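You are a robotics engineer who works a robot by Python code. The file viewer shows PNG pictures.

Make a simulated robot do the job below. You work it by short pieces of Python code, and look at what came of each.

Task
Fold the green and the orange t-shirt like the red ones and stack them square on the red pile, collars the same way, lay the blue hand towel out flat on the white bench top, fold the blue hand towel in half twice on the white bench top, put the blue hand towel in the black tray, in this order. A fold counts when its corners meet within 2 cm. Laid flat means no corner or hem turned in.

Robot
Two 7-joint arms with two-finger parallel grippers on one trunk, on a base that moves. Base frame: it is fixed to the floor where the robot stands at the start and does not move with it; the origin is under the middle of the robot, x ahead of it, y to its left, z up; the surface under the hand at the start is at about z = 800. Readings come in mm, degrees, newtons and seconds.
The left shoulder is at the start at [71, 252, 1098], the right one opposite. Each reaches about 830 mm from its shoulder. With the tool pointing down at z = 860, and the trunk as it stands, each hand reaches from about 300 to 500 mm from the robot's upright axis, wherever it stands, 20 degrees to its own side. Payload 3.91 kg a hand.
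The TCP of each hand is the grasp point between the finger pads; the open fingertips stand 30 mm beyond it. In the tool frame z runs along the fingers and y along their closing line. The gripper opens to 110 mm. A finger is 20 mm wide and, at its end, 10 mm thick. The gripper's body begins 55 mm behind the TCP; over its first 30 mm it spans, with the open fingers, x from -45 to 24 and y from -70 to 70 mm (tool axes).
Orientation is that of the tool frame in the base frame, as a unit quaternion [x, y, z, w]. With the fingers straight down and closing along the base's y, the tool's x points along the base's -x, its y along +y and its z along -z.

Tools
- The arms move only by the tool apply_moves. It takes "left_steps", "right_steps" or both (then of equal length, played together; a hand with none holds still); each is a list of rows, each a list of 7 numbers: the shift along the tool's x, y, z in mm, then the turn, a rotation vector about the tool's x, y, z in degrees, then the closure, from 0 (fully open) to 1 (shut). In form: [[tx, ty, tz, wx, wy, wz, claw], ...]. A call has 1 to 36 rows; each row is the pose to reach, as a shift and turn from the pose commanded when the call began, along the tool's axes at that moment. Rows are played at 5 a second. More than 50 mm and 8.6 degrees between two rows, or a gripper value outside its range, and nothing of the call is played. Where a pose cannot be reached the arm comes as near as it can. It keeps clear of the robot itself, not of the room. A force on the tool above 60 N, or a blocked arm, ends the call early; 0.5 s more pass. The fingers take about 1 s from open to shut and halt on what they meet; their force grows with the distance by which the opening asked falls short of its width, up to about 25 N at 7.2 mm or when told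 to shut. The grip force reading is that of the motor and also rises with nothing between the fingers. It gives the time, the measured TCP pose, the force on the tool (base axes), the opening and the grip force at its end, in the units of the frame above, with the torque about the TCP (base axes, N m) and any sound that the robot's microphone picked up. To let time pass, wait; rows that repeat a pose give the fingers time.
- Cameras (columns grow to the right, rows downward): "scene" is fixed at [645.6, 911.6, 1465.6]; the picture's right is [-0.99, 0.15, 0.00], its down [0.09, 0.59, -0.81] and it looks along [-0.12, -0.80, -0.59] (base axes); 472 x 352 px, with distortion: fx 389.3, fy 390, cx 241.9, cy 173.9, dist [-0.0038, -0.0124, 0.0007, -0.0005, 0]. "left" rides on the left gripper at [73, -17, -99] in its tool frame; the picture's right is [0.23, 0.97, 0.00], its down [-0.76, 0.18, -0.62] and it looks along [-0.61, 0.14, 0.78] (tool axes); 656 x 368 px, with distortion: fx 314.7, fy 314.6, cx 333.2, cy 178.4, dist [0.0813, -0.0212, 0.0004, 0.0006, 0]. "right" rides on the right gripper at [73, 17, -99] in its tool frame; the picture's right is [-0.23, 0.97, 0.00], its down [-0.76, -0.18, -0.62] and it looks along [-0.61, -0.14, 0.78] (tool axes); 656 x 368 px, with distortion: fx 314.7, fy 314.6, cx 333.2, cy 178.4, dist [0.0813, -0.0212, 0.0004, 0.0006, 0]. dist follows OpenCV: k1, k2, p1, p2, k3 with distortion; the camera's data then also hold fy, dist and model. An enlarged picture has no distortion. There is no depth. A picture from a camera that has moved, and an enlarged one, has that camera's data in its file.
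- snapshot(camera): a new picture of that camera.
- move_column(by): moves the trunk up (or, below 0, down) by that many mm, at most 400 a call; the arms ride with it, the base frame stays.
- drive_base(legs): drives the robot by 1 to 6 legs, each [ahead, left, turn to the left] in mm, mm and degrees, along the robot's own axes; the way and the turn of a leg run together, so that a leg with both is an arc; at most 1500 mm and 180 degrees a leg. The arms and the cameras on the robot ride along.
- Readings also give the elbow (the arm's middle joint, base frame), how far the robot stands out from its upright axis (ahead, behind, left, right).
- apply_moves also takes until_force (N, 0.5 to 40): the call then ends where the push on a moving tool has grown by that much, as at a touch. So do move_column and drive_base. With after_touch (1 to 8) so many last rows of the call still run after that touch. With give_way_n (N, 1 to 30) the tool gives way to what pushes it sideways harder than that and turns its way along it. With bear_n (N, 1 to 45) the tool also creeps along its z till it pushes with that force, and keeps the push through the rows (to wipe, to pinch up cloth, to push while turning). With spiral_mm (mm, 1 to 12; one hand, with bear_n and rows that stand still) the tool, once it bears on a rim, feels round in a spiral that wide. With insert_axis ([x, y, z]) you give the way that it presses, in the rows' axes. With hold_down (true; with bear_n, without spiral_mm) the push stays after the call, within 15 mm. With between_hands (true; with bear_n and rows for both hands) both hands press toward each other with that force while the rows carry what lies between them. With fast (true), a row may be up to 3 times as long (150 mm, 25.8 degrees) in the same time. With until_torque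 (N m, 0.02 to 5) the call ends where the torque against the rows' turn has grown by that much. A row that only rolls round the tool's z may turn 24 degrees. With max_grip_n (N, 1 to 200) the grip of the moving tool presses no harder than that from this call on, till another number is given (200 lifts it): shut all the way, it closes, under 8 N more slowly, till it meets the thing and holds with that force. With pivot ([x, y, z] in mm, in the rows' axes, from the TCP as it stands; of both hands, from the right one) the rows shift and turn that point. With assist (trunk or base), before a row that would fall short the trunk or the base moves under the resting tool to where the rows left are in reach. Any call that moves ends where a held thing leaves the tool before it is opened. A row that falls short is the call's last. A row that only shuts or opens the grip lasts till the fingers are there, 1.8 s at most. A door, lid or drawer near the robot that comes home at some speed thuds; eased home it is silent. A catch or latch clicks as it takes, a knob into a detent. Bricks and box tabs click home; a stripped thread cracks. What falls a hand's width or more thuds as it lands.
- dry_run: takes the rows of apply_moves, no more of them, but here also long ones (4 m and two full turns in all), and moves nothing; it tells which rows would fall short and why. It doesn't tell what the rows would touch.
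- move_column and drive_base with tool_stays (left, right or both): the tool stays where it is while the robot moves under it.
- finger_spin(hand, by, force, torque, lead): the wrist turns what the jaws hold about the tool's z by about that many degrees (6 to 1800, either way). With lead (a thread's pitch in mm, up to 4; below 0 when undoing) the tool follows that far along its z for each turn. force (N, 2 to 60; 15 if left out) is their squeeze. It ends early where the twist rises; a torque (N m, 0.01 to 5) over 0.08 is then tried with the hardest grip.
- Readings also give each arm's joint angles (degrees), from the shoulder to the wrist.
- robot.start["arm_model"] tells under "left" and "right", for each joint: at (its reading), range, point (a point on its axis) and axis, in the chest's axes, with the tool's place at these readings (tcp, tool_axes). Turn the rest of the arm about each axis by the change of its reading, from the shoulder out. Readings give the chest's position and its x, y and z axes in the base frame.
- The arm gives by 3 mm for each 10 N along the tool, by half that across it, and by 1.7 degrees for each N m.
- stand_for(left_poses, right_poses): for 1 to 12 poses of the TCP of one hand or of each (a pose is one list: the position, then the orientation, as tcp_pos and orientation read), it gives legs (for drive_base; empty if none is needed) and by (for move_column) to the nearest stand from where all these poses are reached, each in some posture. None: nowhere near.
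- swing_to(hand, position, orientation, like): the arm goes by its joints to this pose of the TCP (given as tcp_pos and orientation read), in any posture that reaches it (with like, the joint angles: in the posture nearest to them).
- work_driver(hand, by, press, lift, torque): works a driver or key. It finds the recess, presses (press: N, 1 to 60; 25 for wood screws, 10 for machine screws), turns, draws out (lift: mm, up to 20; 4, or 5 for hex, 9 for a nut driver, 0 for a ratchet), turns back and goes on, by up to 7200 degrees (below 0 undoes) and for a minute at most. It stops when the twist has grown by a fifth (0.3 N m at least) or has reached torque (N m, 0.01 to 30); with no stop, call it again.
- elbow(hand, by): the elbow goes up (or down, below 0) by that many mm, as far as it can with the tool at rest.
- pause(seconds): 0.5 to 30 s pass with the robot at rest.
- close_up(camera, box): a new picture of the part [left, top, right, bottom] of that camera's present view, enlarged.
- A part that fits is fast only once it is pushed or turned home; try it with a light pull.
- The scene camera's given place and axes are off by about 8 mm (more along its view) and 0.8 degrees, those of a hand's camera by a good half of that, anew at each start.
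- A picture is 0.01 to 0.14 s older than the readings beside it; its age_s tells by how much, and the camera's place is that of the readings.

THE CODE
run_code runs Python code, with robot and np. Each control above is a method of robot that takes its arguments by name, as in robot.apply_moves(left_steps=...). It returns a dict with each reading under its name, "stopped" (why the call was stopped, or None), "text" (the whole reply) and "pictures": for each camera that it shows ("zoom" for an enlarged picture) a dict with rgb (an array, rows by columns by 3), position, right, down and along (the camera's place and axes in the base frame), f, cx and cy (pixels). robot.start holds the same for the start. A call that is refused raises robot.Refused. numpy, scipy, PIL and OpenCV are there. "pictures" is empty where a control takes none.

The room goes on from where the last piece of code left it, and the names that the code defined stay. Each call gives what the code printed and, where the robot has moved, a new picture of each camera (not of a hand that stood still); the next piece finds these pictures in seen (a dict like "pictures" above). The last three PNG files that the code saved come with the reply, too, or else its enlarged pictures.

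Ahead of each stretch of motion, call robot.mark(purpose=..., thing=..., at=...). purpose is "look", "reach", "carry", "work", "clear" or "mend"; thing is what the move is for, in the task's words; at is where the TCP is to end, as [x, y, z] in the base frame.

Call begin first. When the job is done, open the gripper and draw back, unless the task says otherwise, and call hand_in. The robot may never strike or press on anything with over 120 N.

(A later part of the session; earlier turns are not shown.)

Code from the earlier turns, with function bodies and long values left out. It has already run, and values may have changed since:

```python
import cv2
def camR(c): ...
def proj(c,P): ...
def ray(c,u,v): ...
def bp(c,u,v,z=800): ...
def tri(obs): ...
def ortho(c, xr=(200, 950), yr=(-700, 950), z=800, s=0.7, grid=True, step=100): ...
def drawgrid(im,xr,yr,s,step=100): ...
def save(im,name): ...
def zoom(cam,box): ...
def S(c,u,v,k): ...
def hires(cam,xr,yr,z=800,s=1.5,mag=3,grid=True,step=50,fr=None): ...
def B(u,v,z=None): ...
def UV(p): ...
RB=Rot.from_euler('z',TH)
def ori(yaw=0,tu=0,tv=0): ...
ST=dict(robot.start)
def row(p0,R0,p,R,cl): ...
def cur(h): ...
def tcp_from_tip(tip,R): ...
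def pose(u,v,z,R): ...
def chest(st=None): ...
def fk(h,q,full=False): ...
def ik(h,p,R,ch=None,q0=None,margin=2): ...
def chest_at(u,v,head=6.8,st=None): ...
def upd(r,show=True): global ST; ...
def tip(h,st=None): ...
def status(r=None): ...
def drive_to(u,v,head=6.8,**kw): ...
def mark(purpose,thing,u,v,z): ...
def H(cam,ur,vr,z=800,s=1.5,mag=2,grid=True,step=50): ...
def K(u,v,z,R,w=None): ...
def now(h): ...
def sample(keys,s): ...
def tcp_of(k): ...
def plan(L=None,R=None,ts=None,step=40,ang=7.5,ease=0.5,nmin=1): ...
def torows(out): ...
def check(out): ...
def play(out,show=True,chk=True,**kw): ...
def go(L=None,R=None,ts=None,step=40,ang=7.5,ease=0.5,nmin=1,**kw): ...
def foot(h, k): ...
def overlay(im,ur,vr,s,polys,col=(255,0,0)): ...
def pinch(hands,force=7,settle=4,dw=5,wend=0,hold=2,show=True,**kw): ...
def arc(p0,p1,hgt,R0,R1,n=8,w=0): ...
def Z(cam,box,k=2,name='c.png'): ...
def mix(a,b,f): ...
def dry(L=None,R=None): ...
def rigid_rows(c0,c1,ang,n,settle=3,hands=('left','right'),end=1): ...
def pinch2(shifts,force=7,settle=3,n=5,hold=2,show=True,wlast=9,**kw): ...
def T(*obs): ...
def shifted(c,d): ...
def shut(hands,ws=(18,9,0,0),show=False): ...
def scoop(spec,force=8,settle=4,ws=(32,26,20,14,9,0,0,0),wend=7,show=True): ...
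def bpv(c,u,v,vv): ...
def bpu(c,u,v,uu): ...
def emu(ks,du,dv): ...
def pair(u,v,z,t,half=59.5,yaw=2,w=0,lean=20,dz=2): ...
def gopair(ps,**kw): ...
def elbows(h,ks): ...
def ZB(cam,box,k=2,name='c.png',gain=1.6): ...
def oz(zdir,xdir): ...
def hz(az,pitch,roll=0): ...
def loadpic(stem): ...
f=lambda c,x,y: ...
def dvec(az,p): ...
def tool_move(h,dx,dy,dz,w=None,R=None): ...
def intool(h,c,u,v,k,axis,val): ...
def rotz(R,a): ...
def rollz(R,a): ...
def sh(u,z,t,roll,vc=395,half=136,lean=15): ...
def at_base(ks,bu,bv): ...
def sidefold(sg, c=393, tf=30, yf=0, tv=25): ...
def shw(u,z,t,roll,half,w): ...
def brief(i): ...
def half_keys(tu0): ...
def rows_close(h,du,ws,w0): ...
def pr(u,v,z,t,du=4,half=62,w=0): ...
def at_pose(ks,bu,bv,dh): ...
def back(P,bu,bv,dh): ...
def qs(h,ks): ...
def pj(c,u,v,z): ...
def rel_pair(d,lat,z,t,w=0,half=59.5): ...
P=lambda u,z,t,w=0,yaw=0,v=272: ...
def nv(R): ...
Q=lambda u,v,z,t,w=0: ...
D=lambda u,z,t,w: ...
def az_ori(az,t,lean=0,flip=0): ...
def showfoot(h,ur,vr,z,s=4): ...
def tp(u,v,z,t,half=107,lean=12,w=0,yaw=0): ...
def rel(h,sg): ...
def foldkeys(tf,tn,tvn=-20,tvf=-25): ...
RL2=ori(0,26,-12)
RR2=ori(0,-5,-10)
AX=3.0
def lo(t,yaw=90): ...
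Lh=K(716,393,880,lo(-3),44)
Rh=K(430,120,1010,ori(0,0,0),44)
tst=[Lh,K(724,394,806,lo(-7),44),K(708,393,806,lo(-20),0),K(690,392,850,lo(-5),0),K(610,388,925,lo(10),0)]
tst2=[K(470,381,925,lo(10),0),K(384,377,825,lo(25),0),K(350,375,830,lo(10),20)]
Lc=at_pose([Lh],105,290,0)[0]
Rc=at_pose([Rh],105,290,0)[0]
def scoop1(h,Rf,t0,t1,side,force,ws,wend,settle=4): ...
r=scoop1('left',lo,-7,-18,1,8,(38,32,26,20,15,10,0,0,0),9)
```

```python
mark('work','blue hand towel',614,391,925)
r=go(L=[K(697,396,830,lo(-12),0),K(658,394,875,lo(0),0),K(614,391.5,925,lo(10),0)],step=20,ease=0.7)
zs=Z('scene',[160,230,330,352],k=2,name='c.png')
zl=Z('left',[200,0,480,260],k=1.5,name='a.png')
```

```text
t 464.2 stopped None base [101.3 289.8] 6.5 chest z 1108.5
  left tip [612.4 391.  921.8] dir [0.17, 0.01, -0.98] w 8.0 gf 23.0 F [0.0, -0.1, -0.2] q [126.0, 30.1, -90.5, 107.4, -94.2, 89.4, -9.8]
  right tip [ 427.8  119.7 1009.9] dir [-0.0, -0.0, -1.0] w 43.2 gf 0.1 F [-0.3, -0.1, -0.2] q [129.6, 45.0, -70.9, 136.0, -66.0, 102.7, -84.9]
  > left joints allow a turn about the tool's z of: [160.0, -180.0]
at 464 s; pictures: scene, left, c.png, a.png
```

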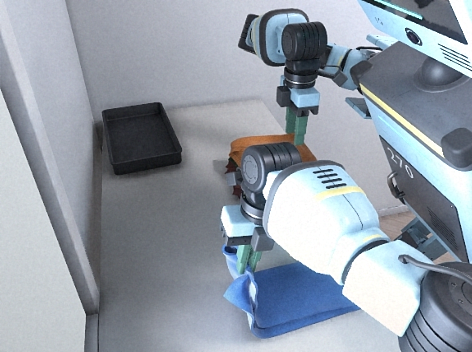

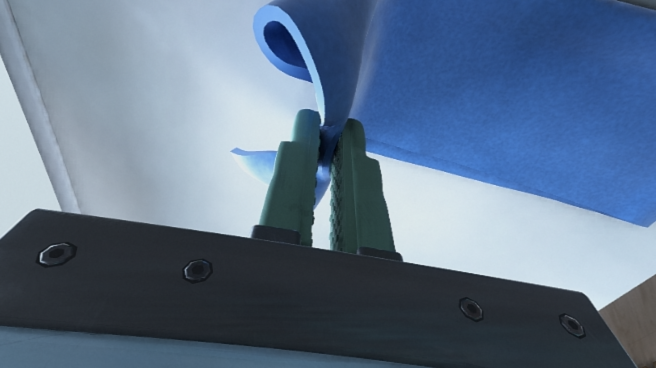

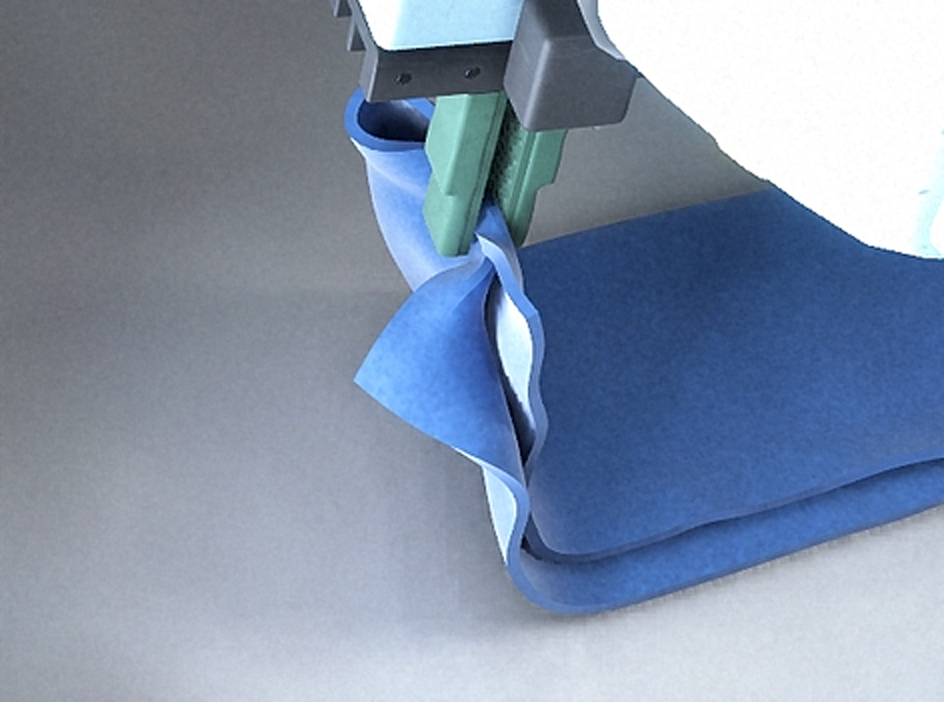

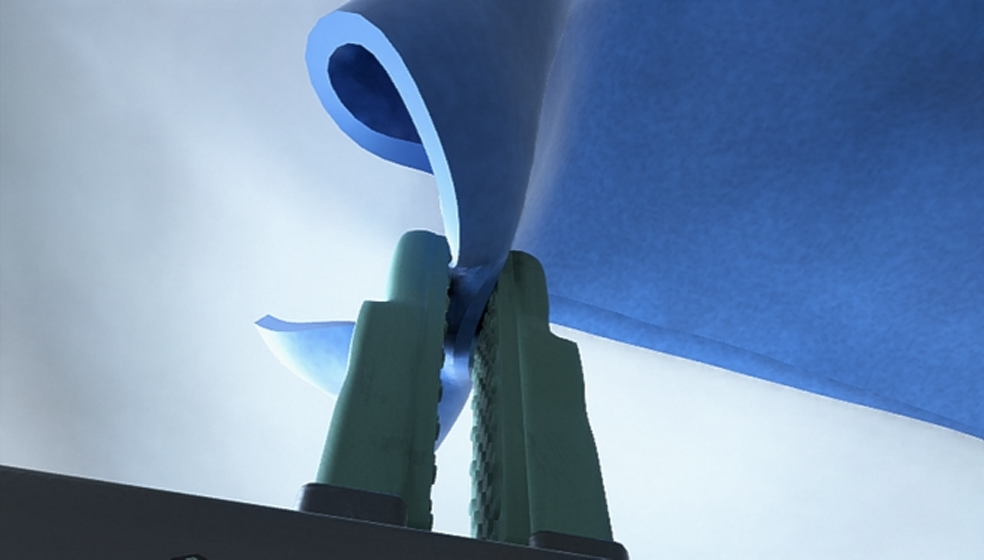

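```python
mark('work','blue hand towel',388,381,835)
r=drive_to(101.3-138,289.8-7,6.5)
zs=Z('scene',[230,225,400,345],k=2,name='c.png')
save(H('left',(300,560),(300,500),z=808,s=3.5,mag=2,step=25),'b.png')
save(H('right',(300,620),(230,500),z=810,s=2.5,mag=2,step=25),'a.png')
```

```text
leg [-138.    -7.8    0. ]
t 466.1 stopped None base [-34.2 279.5] 6.7 chest z 1108.5
  left tip [473.2 384.  921.9] dir [0.18, 0.01, -0.98] w 8.0 gf 23.5 F [-0.1, 0.3, -0.2] q [126.0, 30.1, -90.5, 107.3, -94.1, 89.3, -9.9]
  right tip [ 287.9  112.4 1010.2] dir [-0.0, -0.0, -1.0] w 43.2 gf 0.1 F [-0.2, -0.1, -0.2] q [129.6, 45.0, -70.9, 136.0, -66.0, 102.7, -84.9]
at 466 s; pictures: scene, right, left, c.png, b.png, a.png
```

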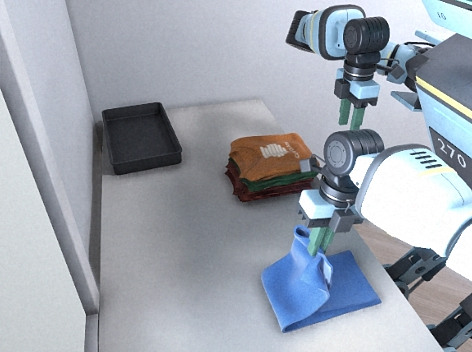

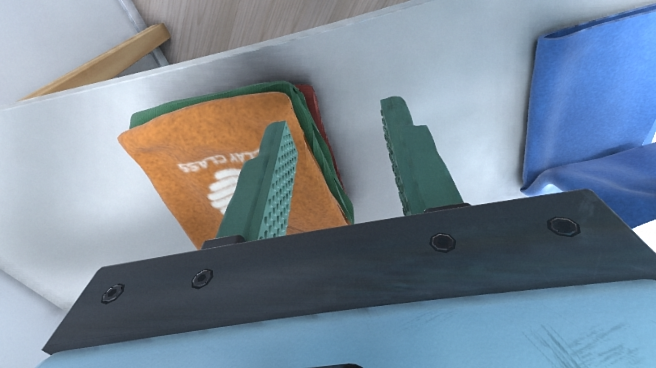

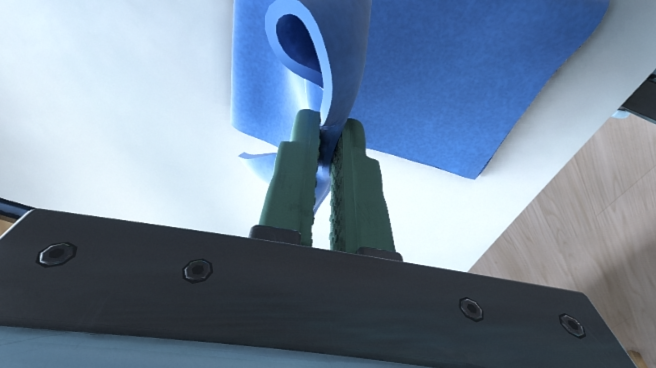

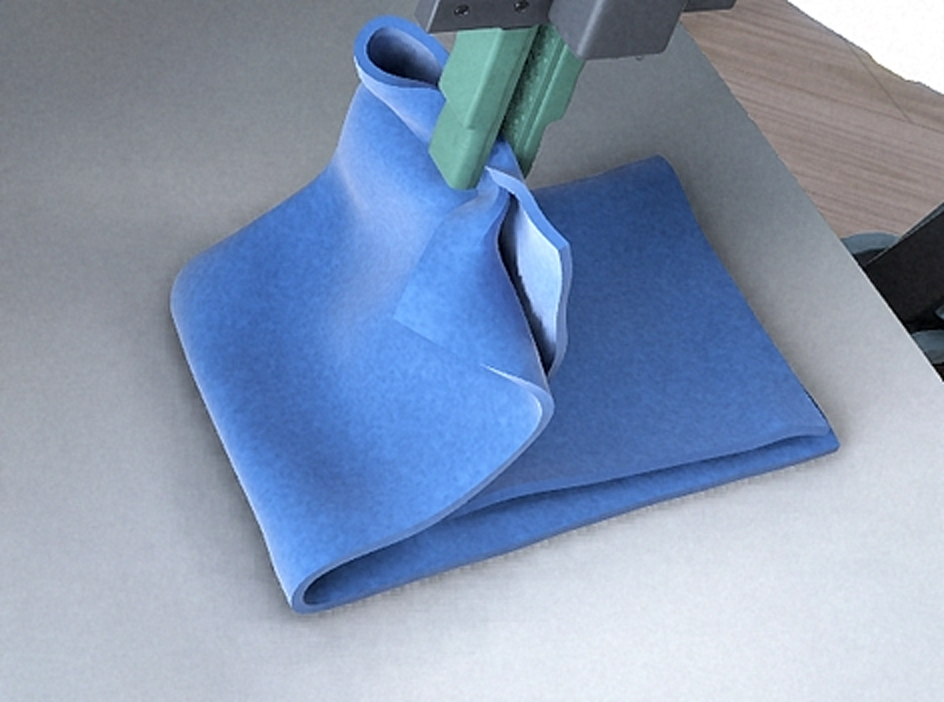

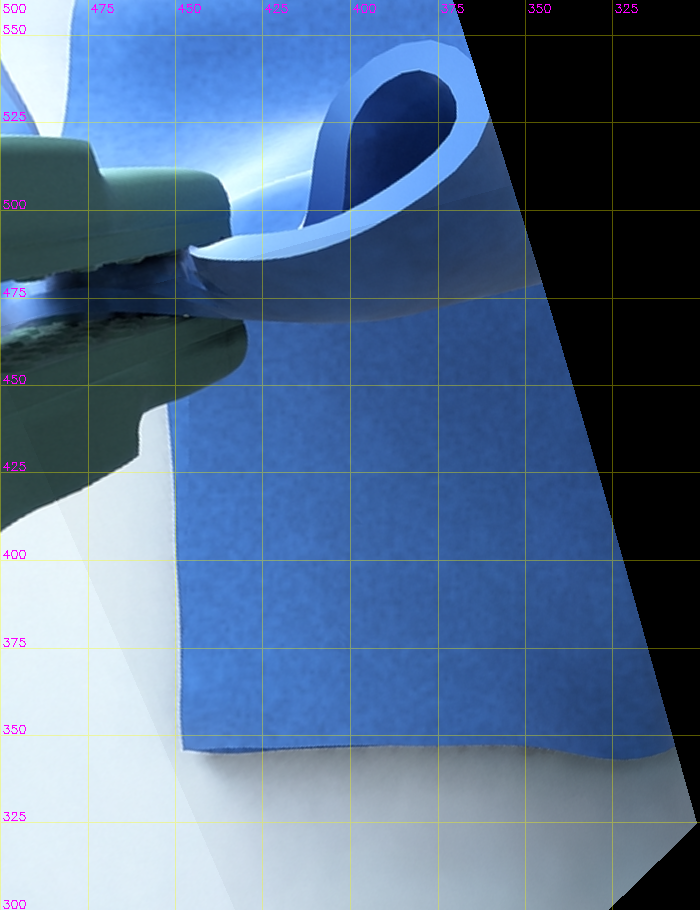

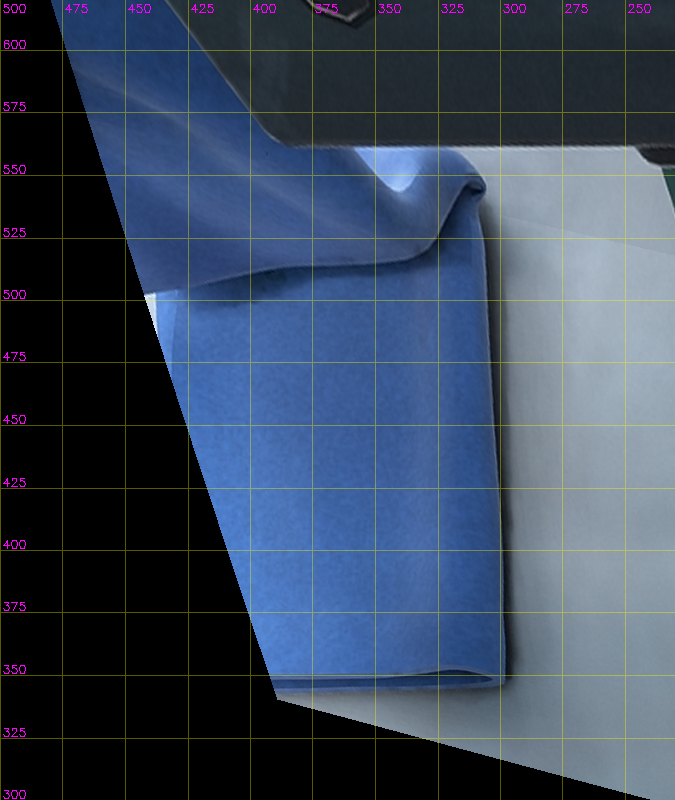

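```python
def lo2(t): return rotz(ori(90,t,0),2.0)
r=go(L=[K(440,381,903,lo2(20),0),K(412,379,872,lo2(28),0),K(396,378,847,lo2(33),0),K(390,377.5,833,lo2(35),0)],step=13,ang=5,ease=0.6)
zs=Z('scene',[255,240,400,345],k=2,name='c.png')
save(H('left',(300,580),(300,500),z=812,s=3.2,mag=2,step=25),'b.png')
save(H('right',(300,600),(230,500),z=812,s=2.5,mag=2,step=25),'a.png')
```

```text
t 469.6 stopped None base [-34.6 279.6] 6.7 chest z 1108.4
  left tip [389.7 377.7 833.2] dir [0.57, 0.02, -0.82] w 7.2 gf 22.1 F [0.4, 0.1, 0.1] q [117.4, 27.9, -106.7, 137.0, -136.6, 94.1, 24.9]
  right tip [ 288.   112.4 1010. ] dir [-0.0, -0.0, -1.0] w 43.2 gf 0.1 F [-0.4, 0.1, -0.2] q [129.6, 45.0, -71.0, 136.0, -66.0, 102.7, -84.9]
  > left joints allow a turn about the tool's z of: [240.0, -180.0]
at 470 s; pictures: scene, left, c.png, b.png, a.png
```

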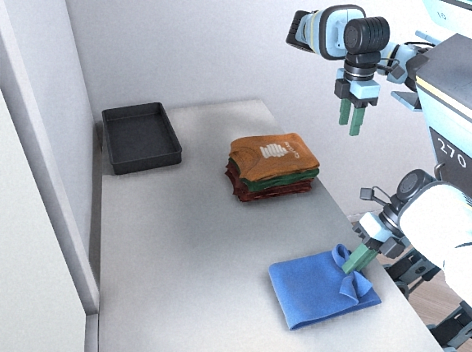

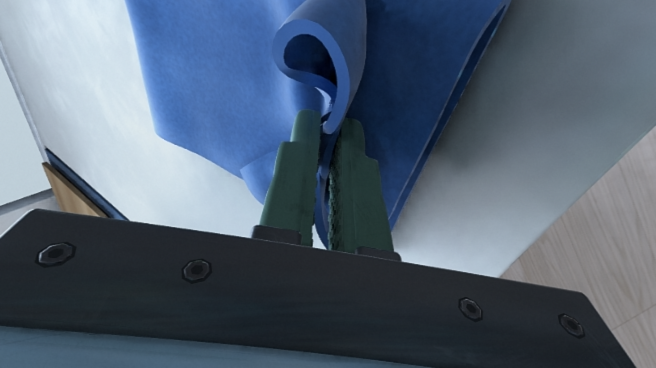

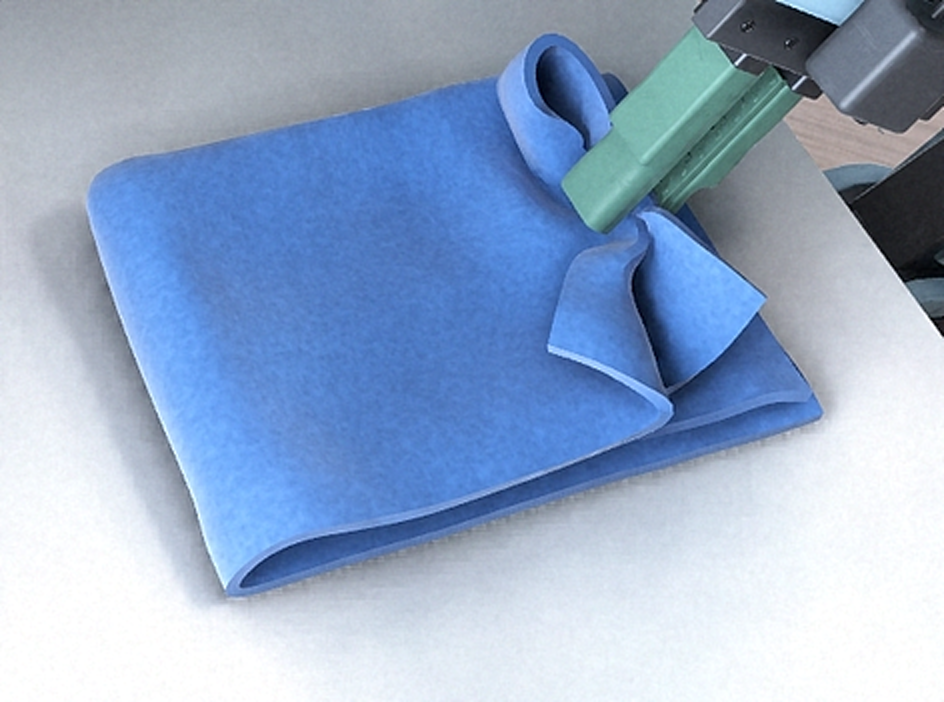

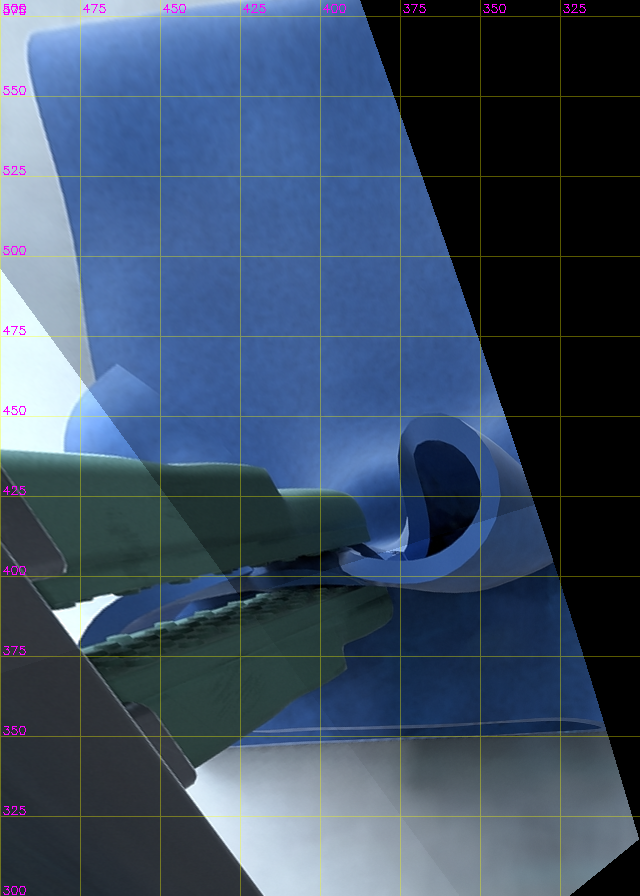

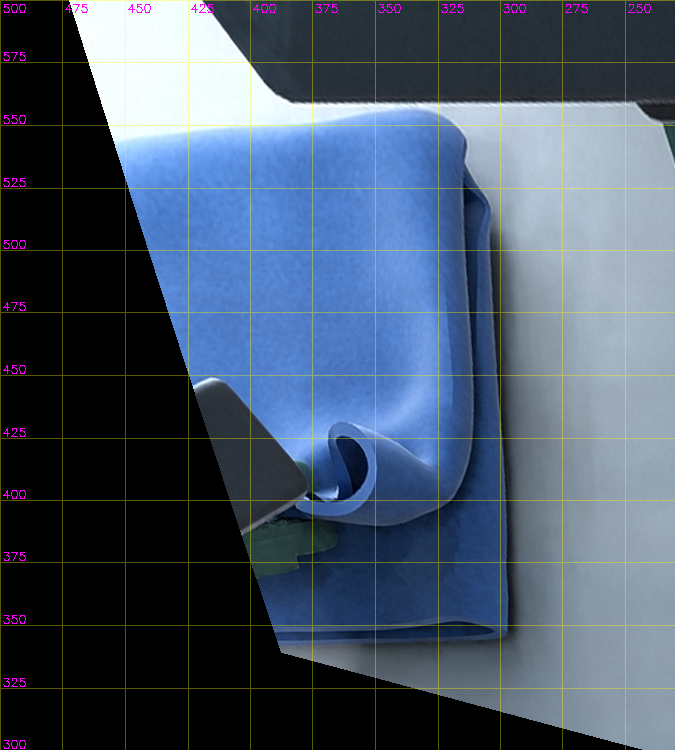

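```python
status()
pl=robot.snapshot(camera='left')['pictures']['left']; pr=robot.snapshot(camera='right')['pictures']['right']; ps=robot.snapshot(camera='scene')['pictures']['scene']
save(cv2.resize(pl['rgb'],None,fx=1.6,fy=1.6,interpolation=cv2.INTER_CUBIC),'a.png')
save(cv2.resize(pr['rgb'],None,fx=1.6,fy=1.6,interpolation=cv2.INTER_CUBIC),'b.png')
save(cv2.resize(ps['rgb'],None,fx=2,fy=2,interpolation=cv2.INTER_CUBIC),'c.png')
```

```text
t 469.6 stopped None base [-34.6 279.6] 6.7 chest z 1108.4
  left tip [389.7 377.7 833.2] dir [0.57, 0.02, -0.82] w 7.2 gf 22.1 F [0.4, 0.1, 0.1] q [117.4, 27.9, -106.7, 137.0, -136.6, 94.1, 24.9]
  right tip [ 288.   112.4 1010. ] dir [-0.0, -0.0, -1.0] w 43.2 gf 0.1 F [-0.4, 0.1, -0.2] q [129.6, 45.0, -71.0, 136.0, -66.0, 102.7, -84.9]
  > left joints allow a turn about the tool's z of: [240.0, -180.0]
at 470 s; pictures: a.png, b.png, c.png
```

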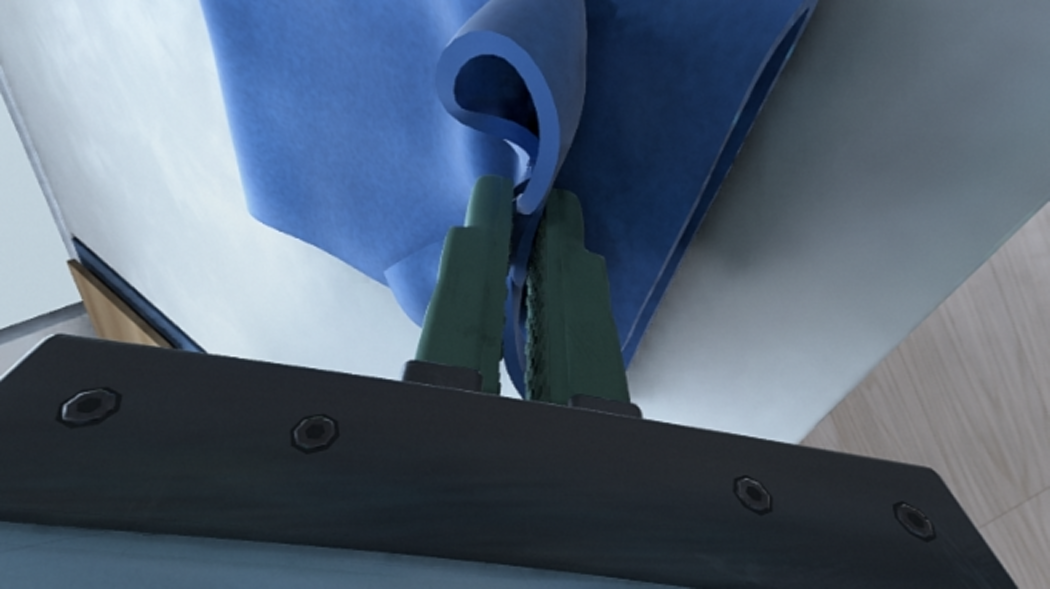

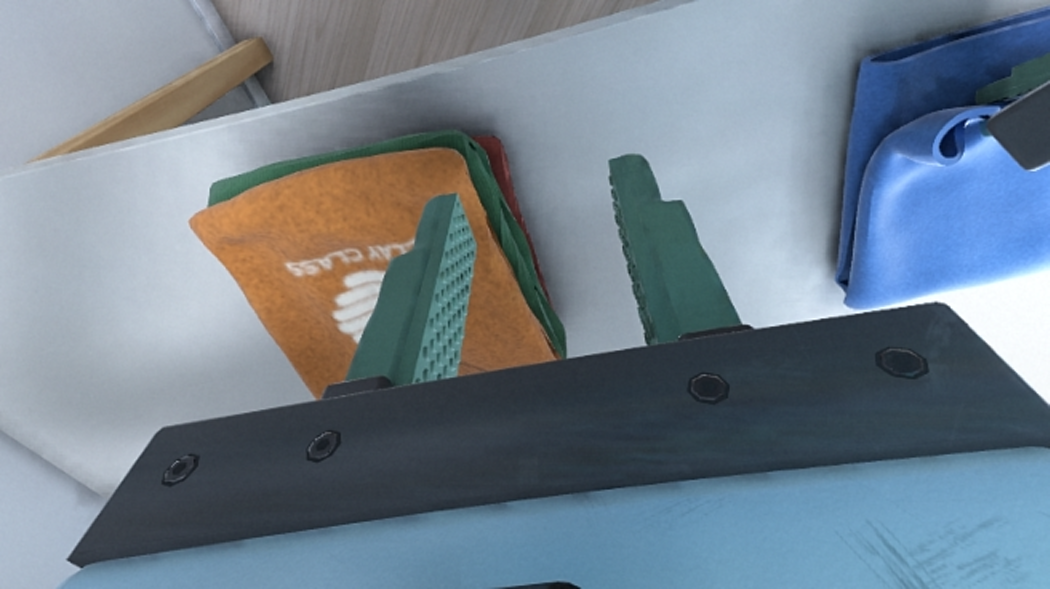

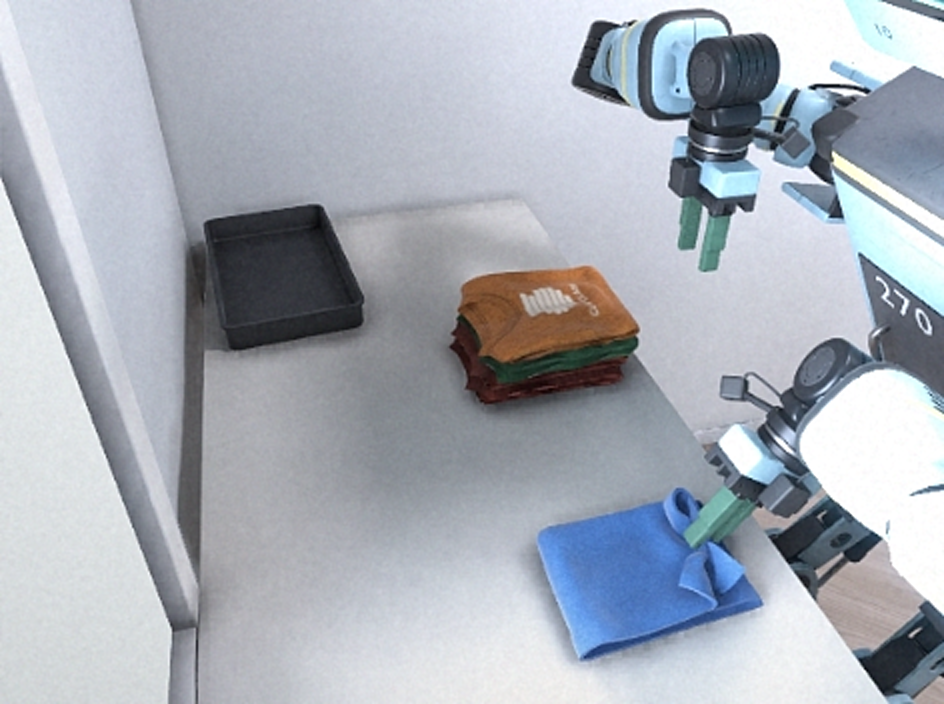

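```python
zs=Z('scene',[255,230,395,340],k=2.4,name='a.png')
zr=Z('right',[500,0,656,200],k=2,name='b.png')
zl=ZB('left',[200,0,460,260],k=2,name='c.png',gain=1.4)
print(zs['rgb'].shape, zr['rgb'].shape, zl['rgb'].shape)
```

```text
(351, 472, 3) (373, 656, 3) (373, 656, 3)
at 470 s; pictures: a.png, b.png, c.png
```

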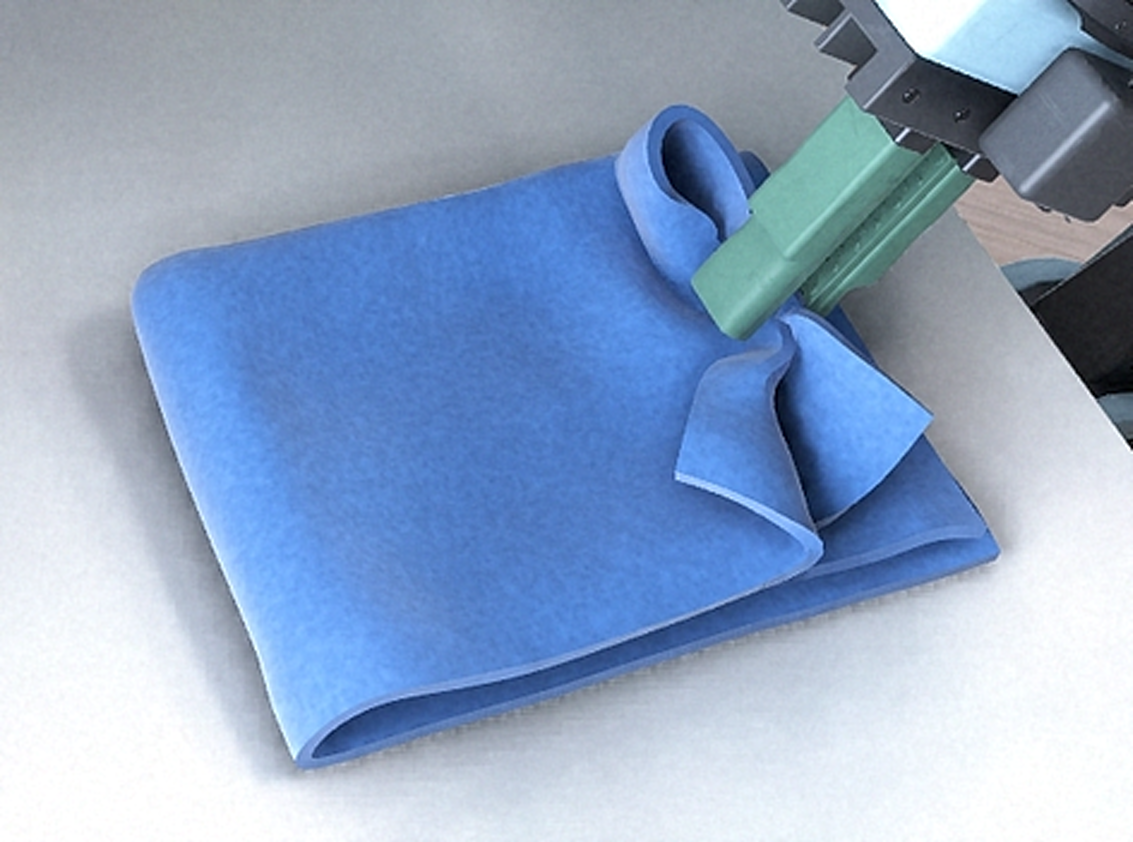

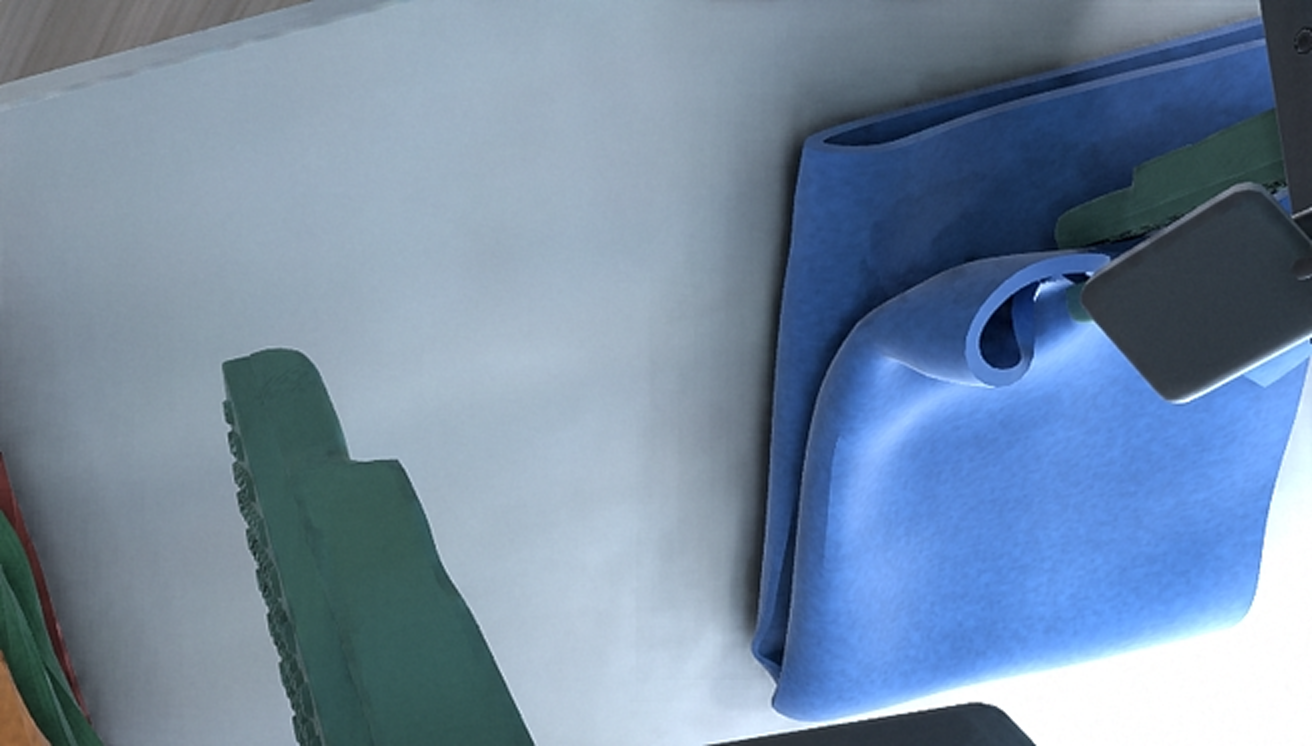

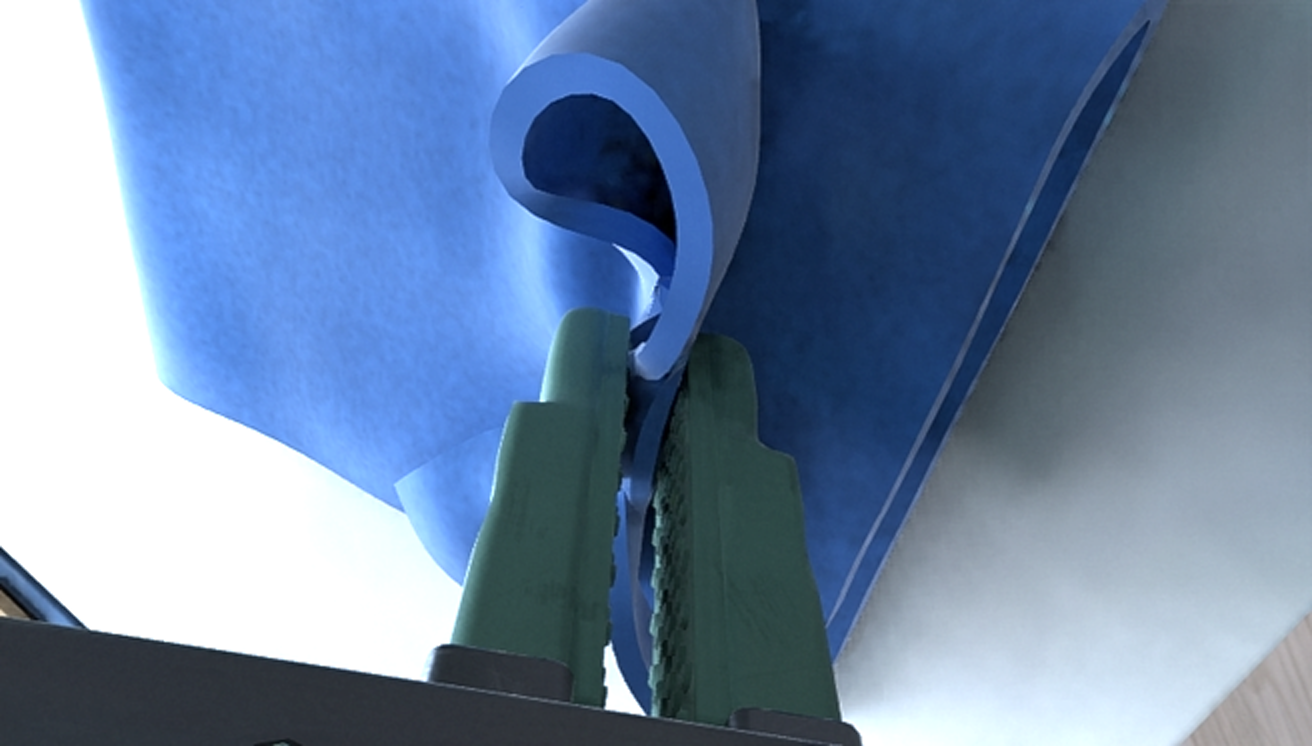

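```python
mark('work','blue hand towel',386,376.5,850)
R35=lo2(35); n=nv(R35)
p=np.array([386.5,376.5,828.0])
ks=[K(*p,R35,0)]
print(qs('left',ks), n)
# near finger's inner face stays put while the far finger moves off
Pin=p-n*7.2/2
ko=[K(*(Pin+n*w/2+np.array([0,0,dz])),R35,w) for w,dz in ((16,0.5),(24,1),(32,2),(32,3))]
zz=RB.inv().apply(R35.apply([0,0,1]))
pe=ko[-1][0]
ku=[K(*(pe+np.array([-6,0,25])),lo2(31),32),K(*(pe+np.array([0,10,60])),lo2(22),32)]
print(qs('left',ks+ko+ku))
print(dry(L=ks+ko+ku))
```

```text
[[ 116.   27. -107.  137. -138.   95.   25.]] [0.8 0.  0.6]
[[ 116.   27. -107.  137. -138.   95.   25.]
 [ 117.   28. -107.  137. -137.   94.   25.]
 [ 117.   28. -106.  136. -137.   94.   24.]
 [ 117.   28. -106.  136. -136.   94.   23.]
 [ 118.   28. -105.  136. -136.   94.   23.]
 [ 120.   29. -100.  137. -127.   94.   21.]
 [ 122.   33.  -92.  132. -110.   93.   11.]]
every row is in reach
at 470 s; pictures: scene
```

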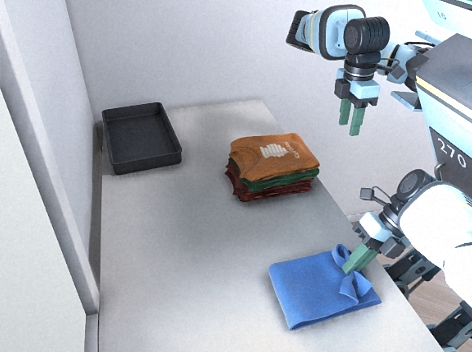

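```python
mark('work','blue hand towel',380,376.5,855)
k0=[K(388,377,830.5,R35,0),K(*p,R35,0)]
play({'left':k0+ko},chk=False)
zs=Z('scene',[255,230,395,340],k=2.4,name='a.png')
zr=Z('right',[500,0,656,200],k=2,name='b.png')
```

```text
t 471.2 stopped None base [-34.6 279.6] 6.7 chest z 1108.4
  left tip [396.6 376.9 838. ] dir [0.57, 0.02, -0.82] w 32.4 gf 0.1 F [0.0, -0.2, -0.3] q [117.9, 28.2, -105.9, 136.2, -135.7, 93.6, 23.7]
  right tip [ 288.   112.4 1009.9] dir [-0.0, -0.0, -1.0] w 43.2 gf 0.0 F [-0.3, -0.1, -0.2] q [129.6, 45.0, -71.0, 136.0, -66.0, 102.7, -84.9]
  > left joints allow a turn about the tool's z of: [240.0, -180.0]
at 471 s; pictures: scene, left, a.png, b.png
```

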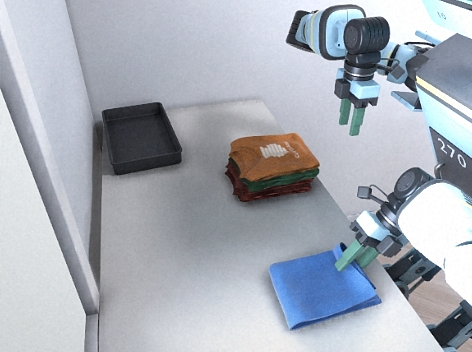

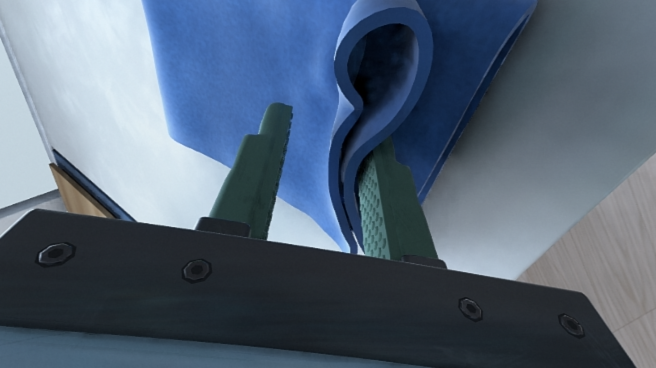

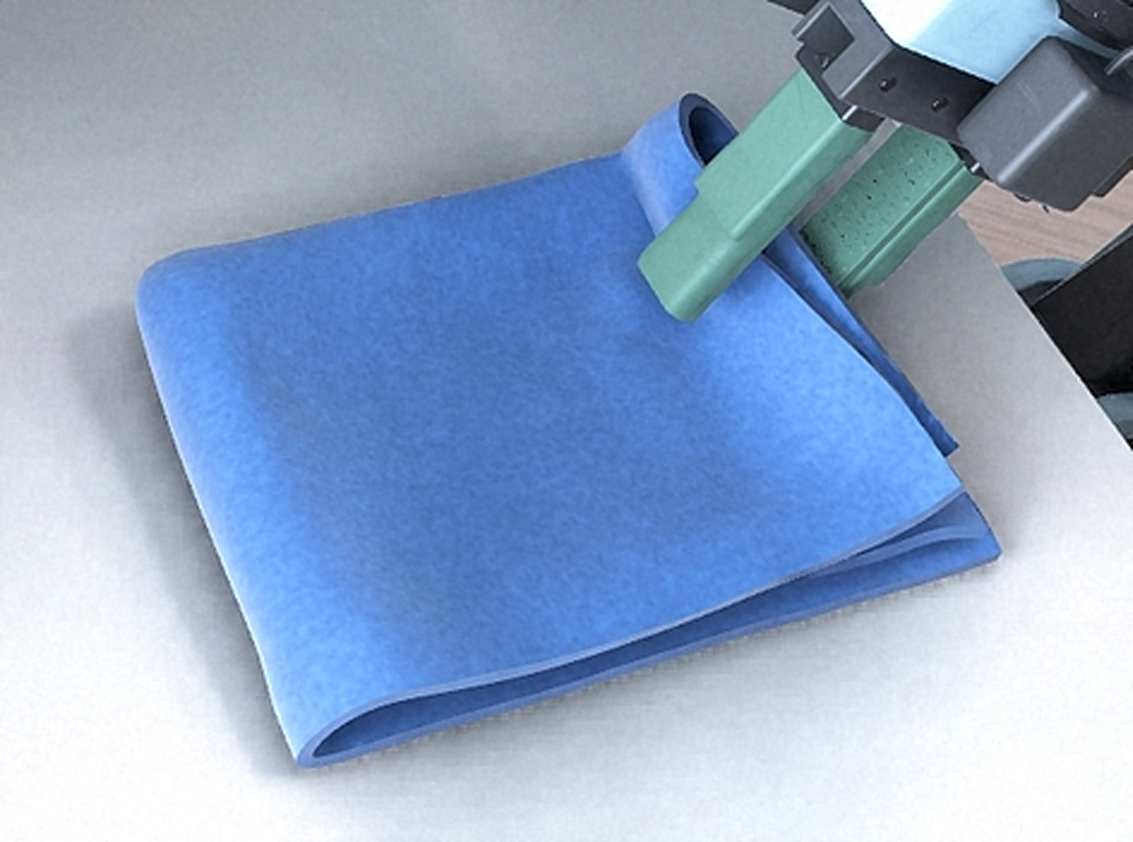

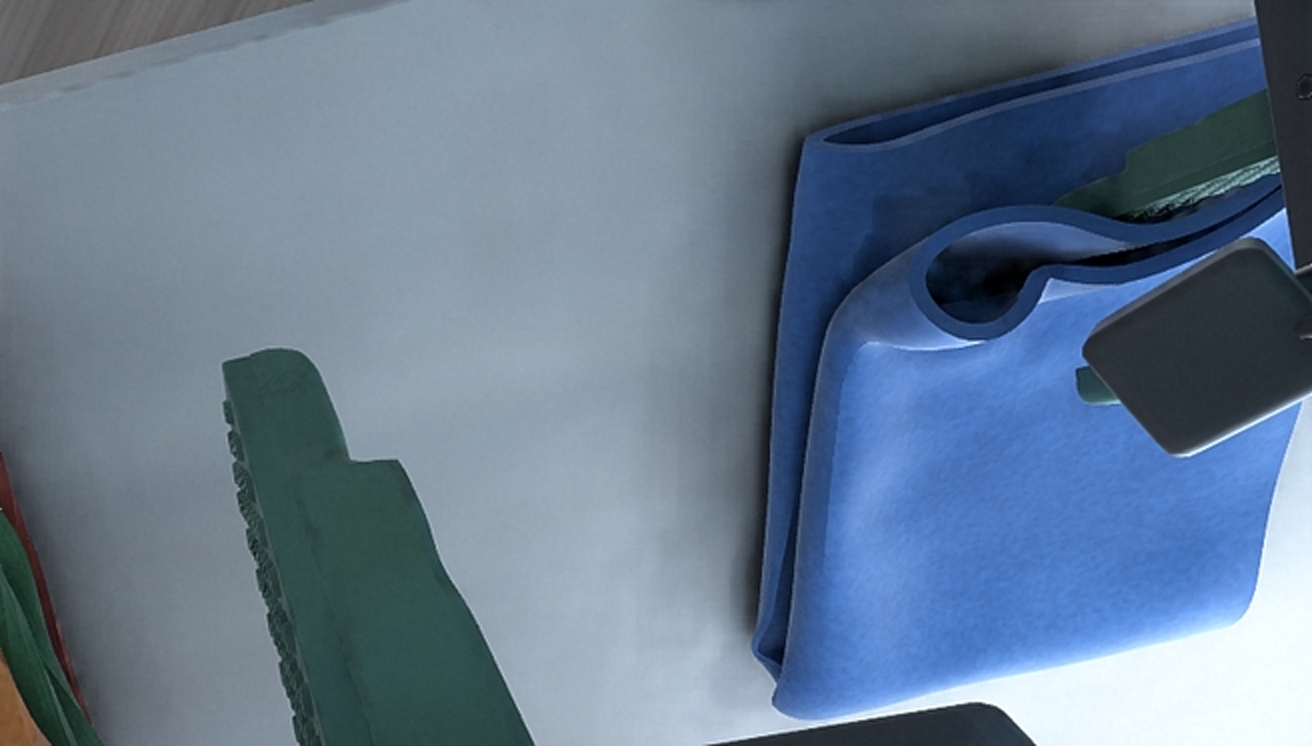

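```python
for ku in ([K(380,377,852,lo2(33),32),K(366,377,872,lo2(27),32),K(368,377,905,lo2(15),32)],
           [K(378,377,845,lo2(30),32),K(358,377,858,lo2(22),32),K(356,377,890,lo2(12),32)]):
    print(qs('left',ku)); print(dry(L=ku))
print(ST['stands out'] if 'stands out' in ST else [k for k in ST])
```

```text
[[ 119.   28. -103.  139. -131.   95.   24.]
 [ 120.   29.  -97.  139. -120.   95.   22.]
 [ 120.   31.  -86.  132. -102.   96.   11.]]
every row is in reach
[[ 119.   29. -103.  138. -128.   93.   23.]
 [ 121.   30.  -99.  137. -116.   91.   21.]
 [ 120.   32.  -89.  132. -101.   93.   12.]]
every row is in reach
[450.0, 300.0, 450.0, 540.0]
at 471 s; pictures: scene
```

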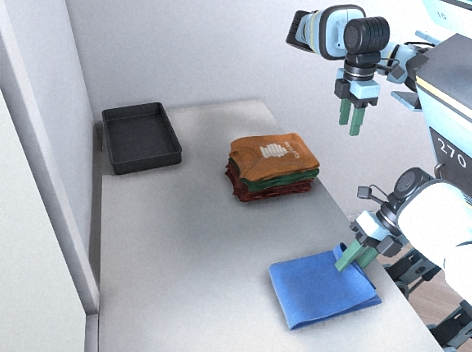

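```python
mark('clear','blue hand towel',352,377,920)
ku=[K(378,377,839,lo2(30),32),K(354,377,843,lo2(23),32),K(352,377,865,lo2(16),32),K(360,377,895,lo2(8),32)]
print(qs('left',ku))
go(L=ku,step=12,ang=4)
zs=Z('scene',[255,230,395,340],k=2.4,name='a.png')
zr=Z('right',[500,0,656,200],k=2,name='b.png')
```

```text
[[ 118.   29. -104.  137. -129.   93.   23.]
 [ 119.   29. -101.  138. -120.   92.   23.]
 [ 119.   31.  -93.  135. -109.   92.   16.]
 [ 120.   32.  -88.  128.  -96.   93.    8.]]
t 474.1 stopped None base [-34.6 279.6] 6.7 chest z 1108.8
  left tip [360.6 376.7 894.8] dir [0.14, 0.0, -0.99] w 32.4 gf 0.1 F [0.3, 0.0, -0.2] q [122.7, 31.9, -90.2, 128.5, -95.3, 90.7, 8.3]
  right tip [ 288.   112.4 1009.9] dir [-0.0, -0.0, -1.0] w 43.2 gf 0.1 F [-0.2, 0.0, -0.1] q [129.6, 45.0, -71.0, 136.0, -66.1, 102.6, -84.9]
  > left joints allow a turn about the tool's z of: [180.0, -160.0]
at 474 s; pictures: scene, left, a.png, b.png
```

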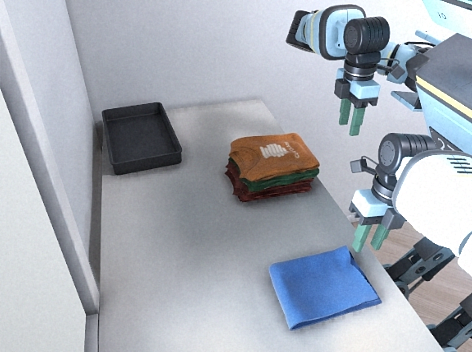

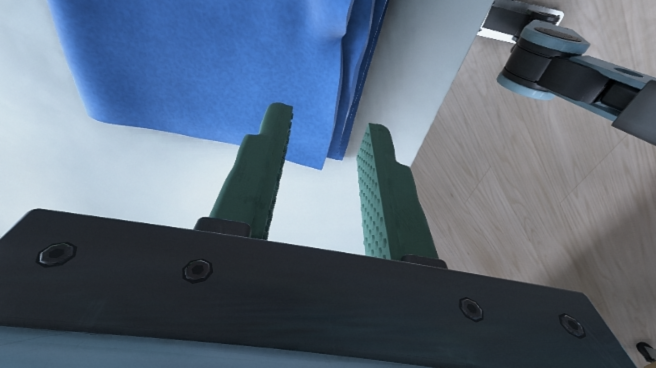

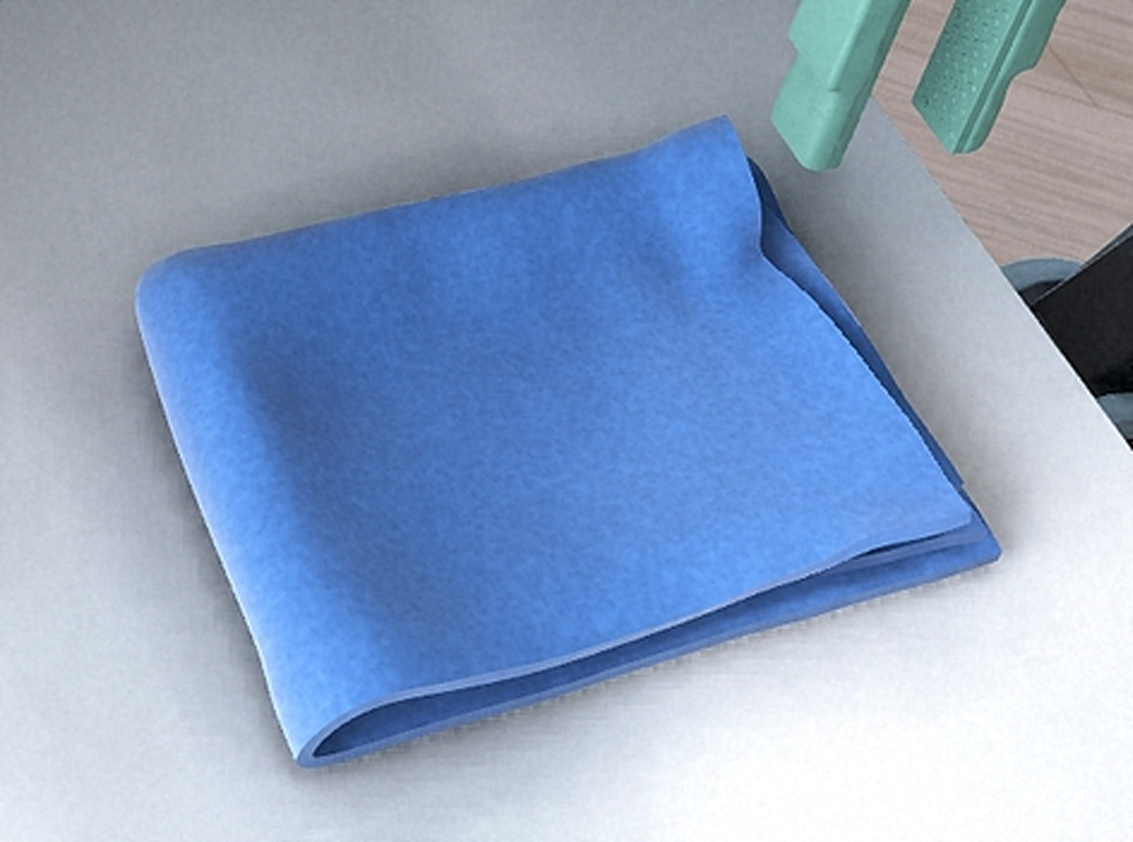

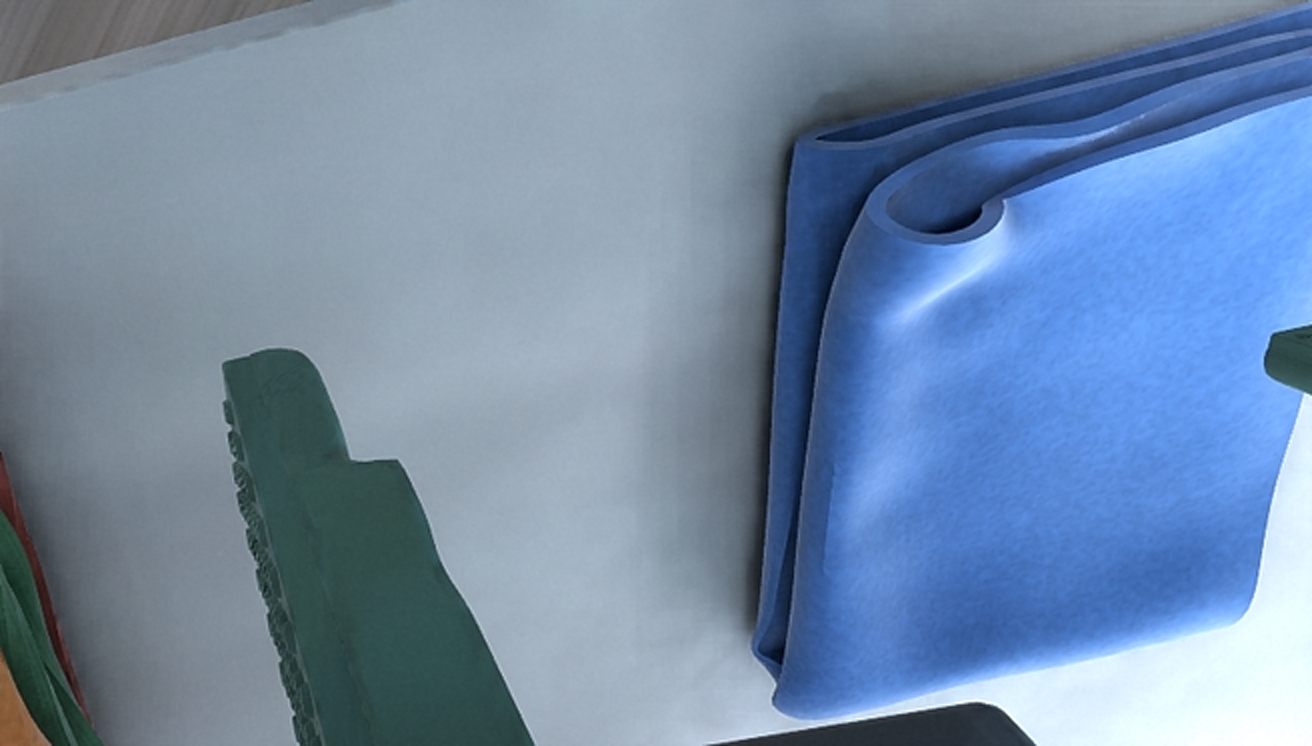

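```python
zs=Z('scene',[355,280,395,315],k=2,name='a.png')
zl=Z('left',[285,120,385,185],k=1.6,name='b.png')
zr=Z('right',[556,0,656,70],k=1.6,name='c.png')
print(zs['rgb'].shape,zl['rgb'].shape,zr['rgb'].shape)
```

```text
(351, 472, 3) (373, 656, 3) (373, 656, 3)
at 474 s; pictures: a.png, b.png, c.png
```

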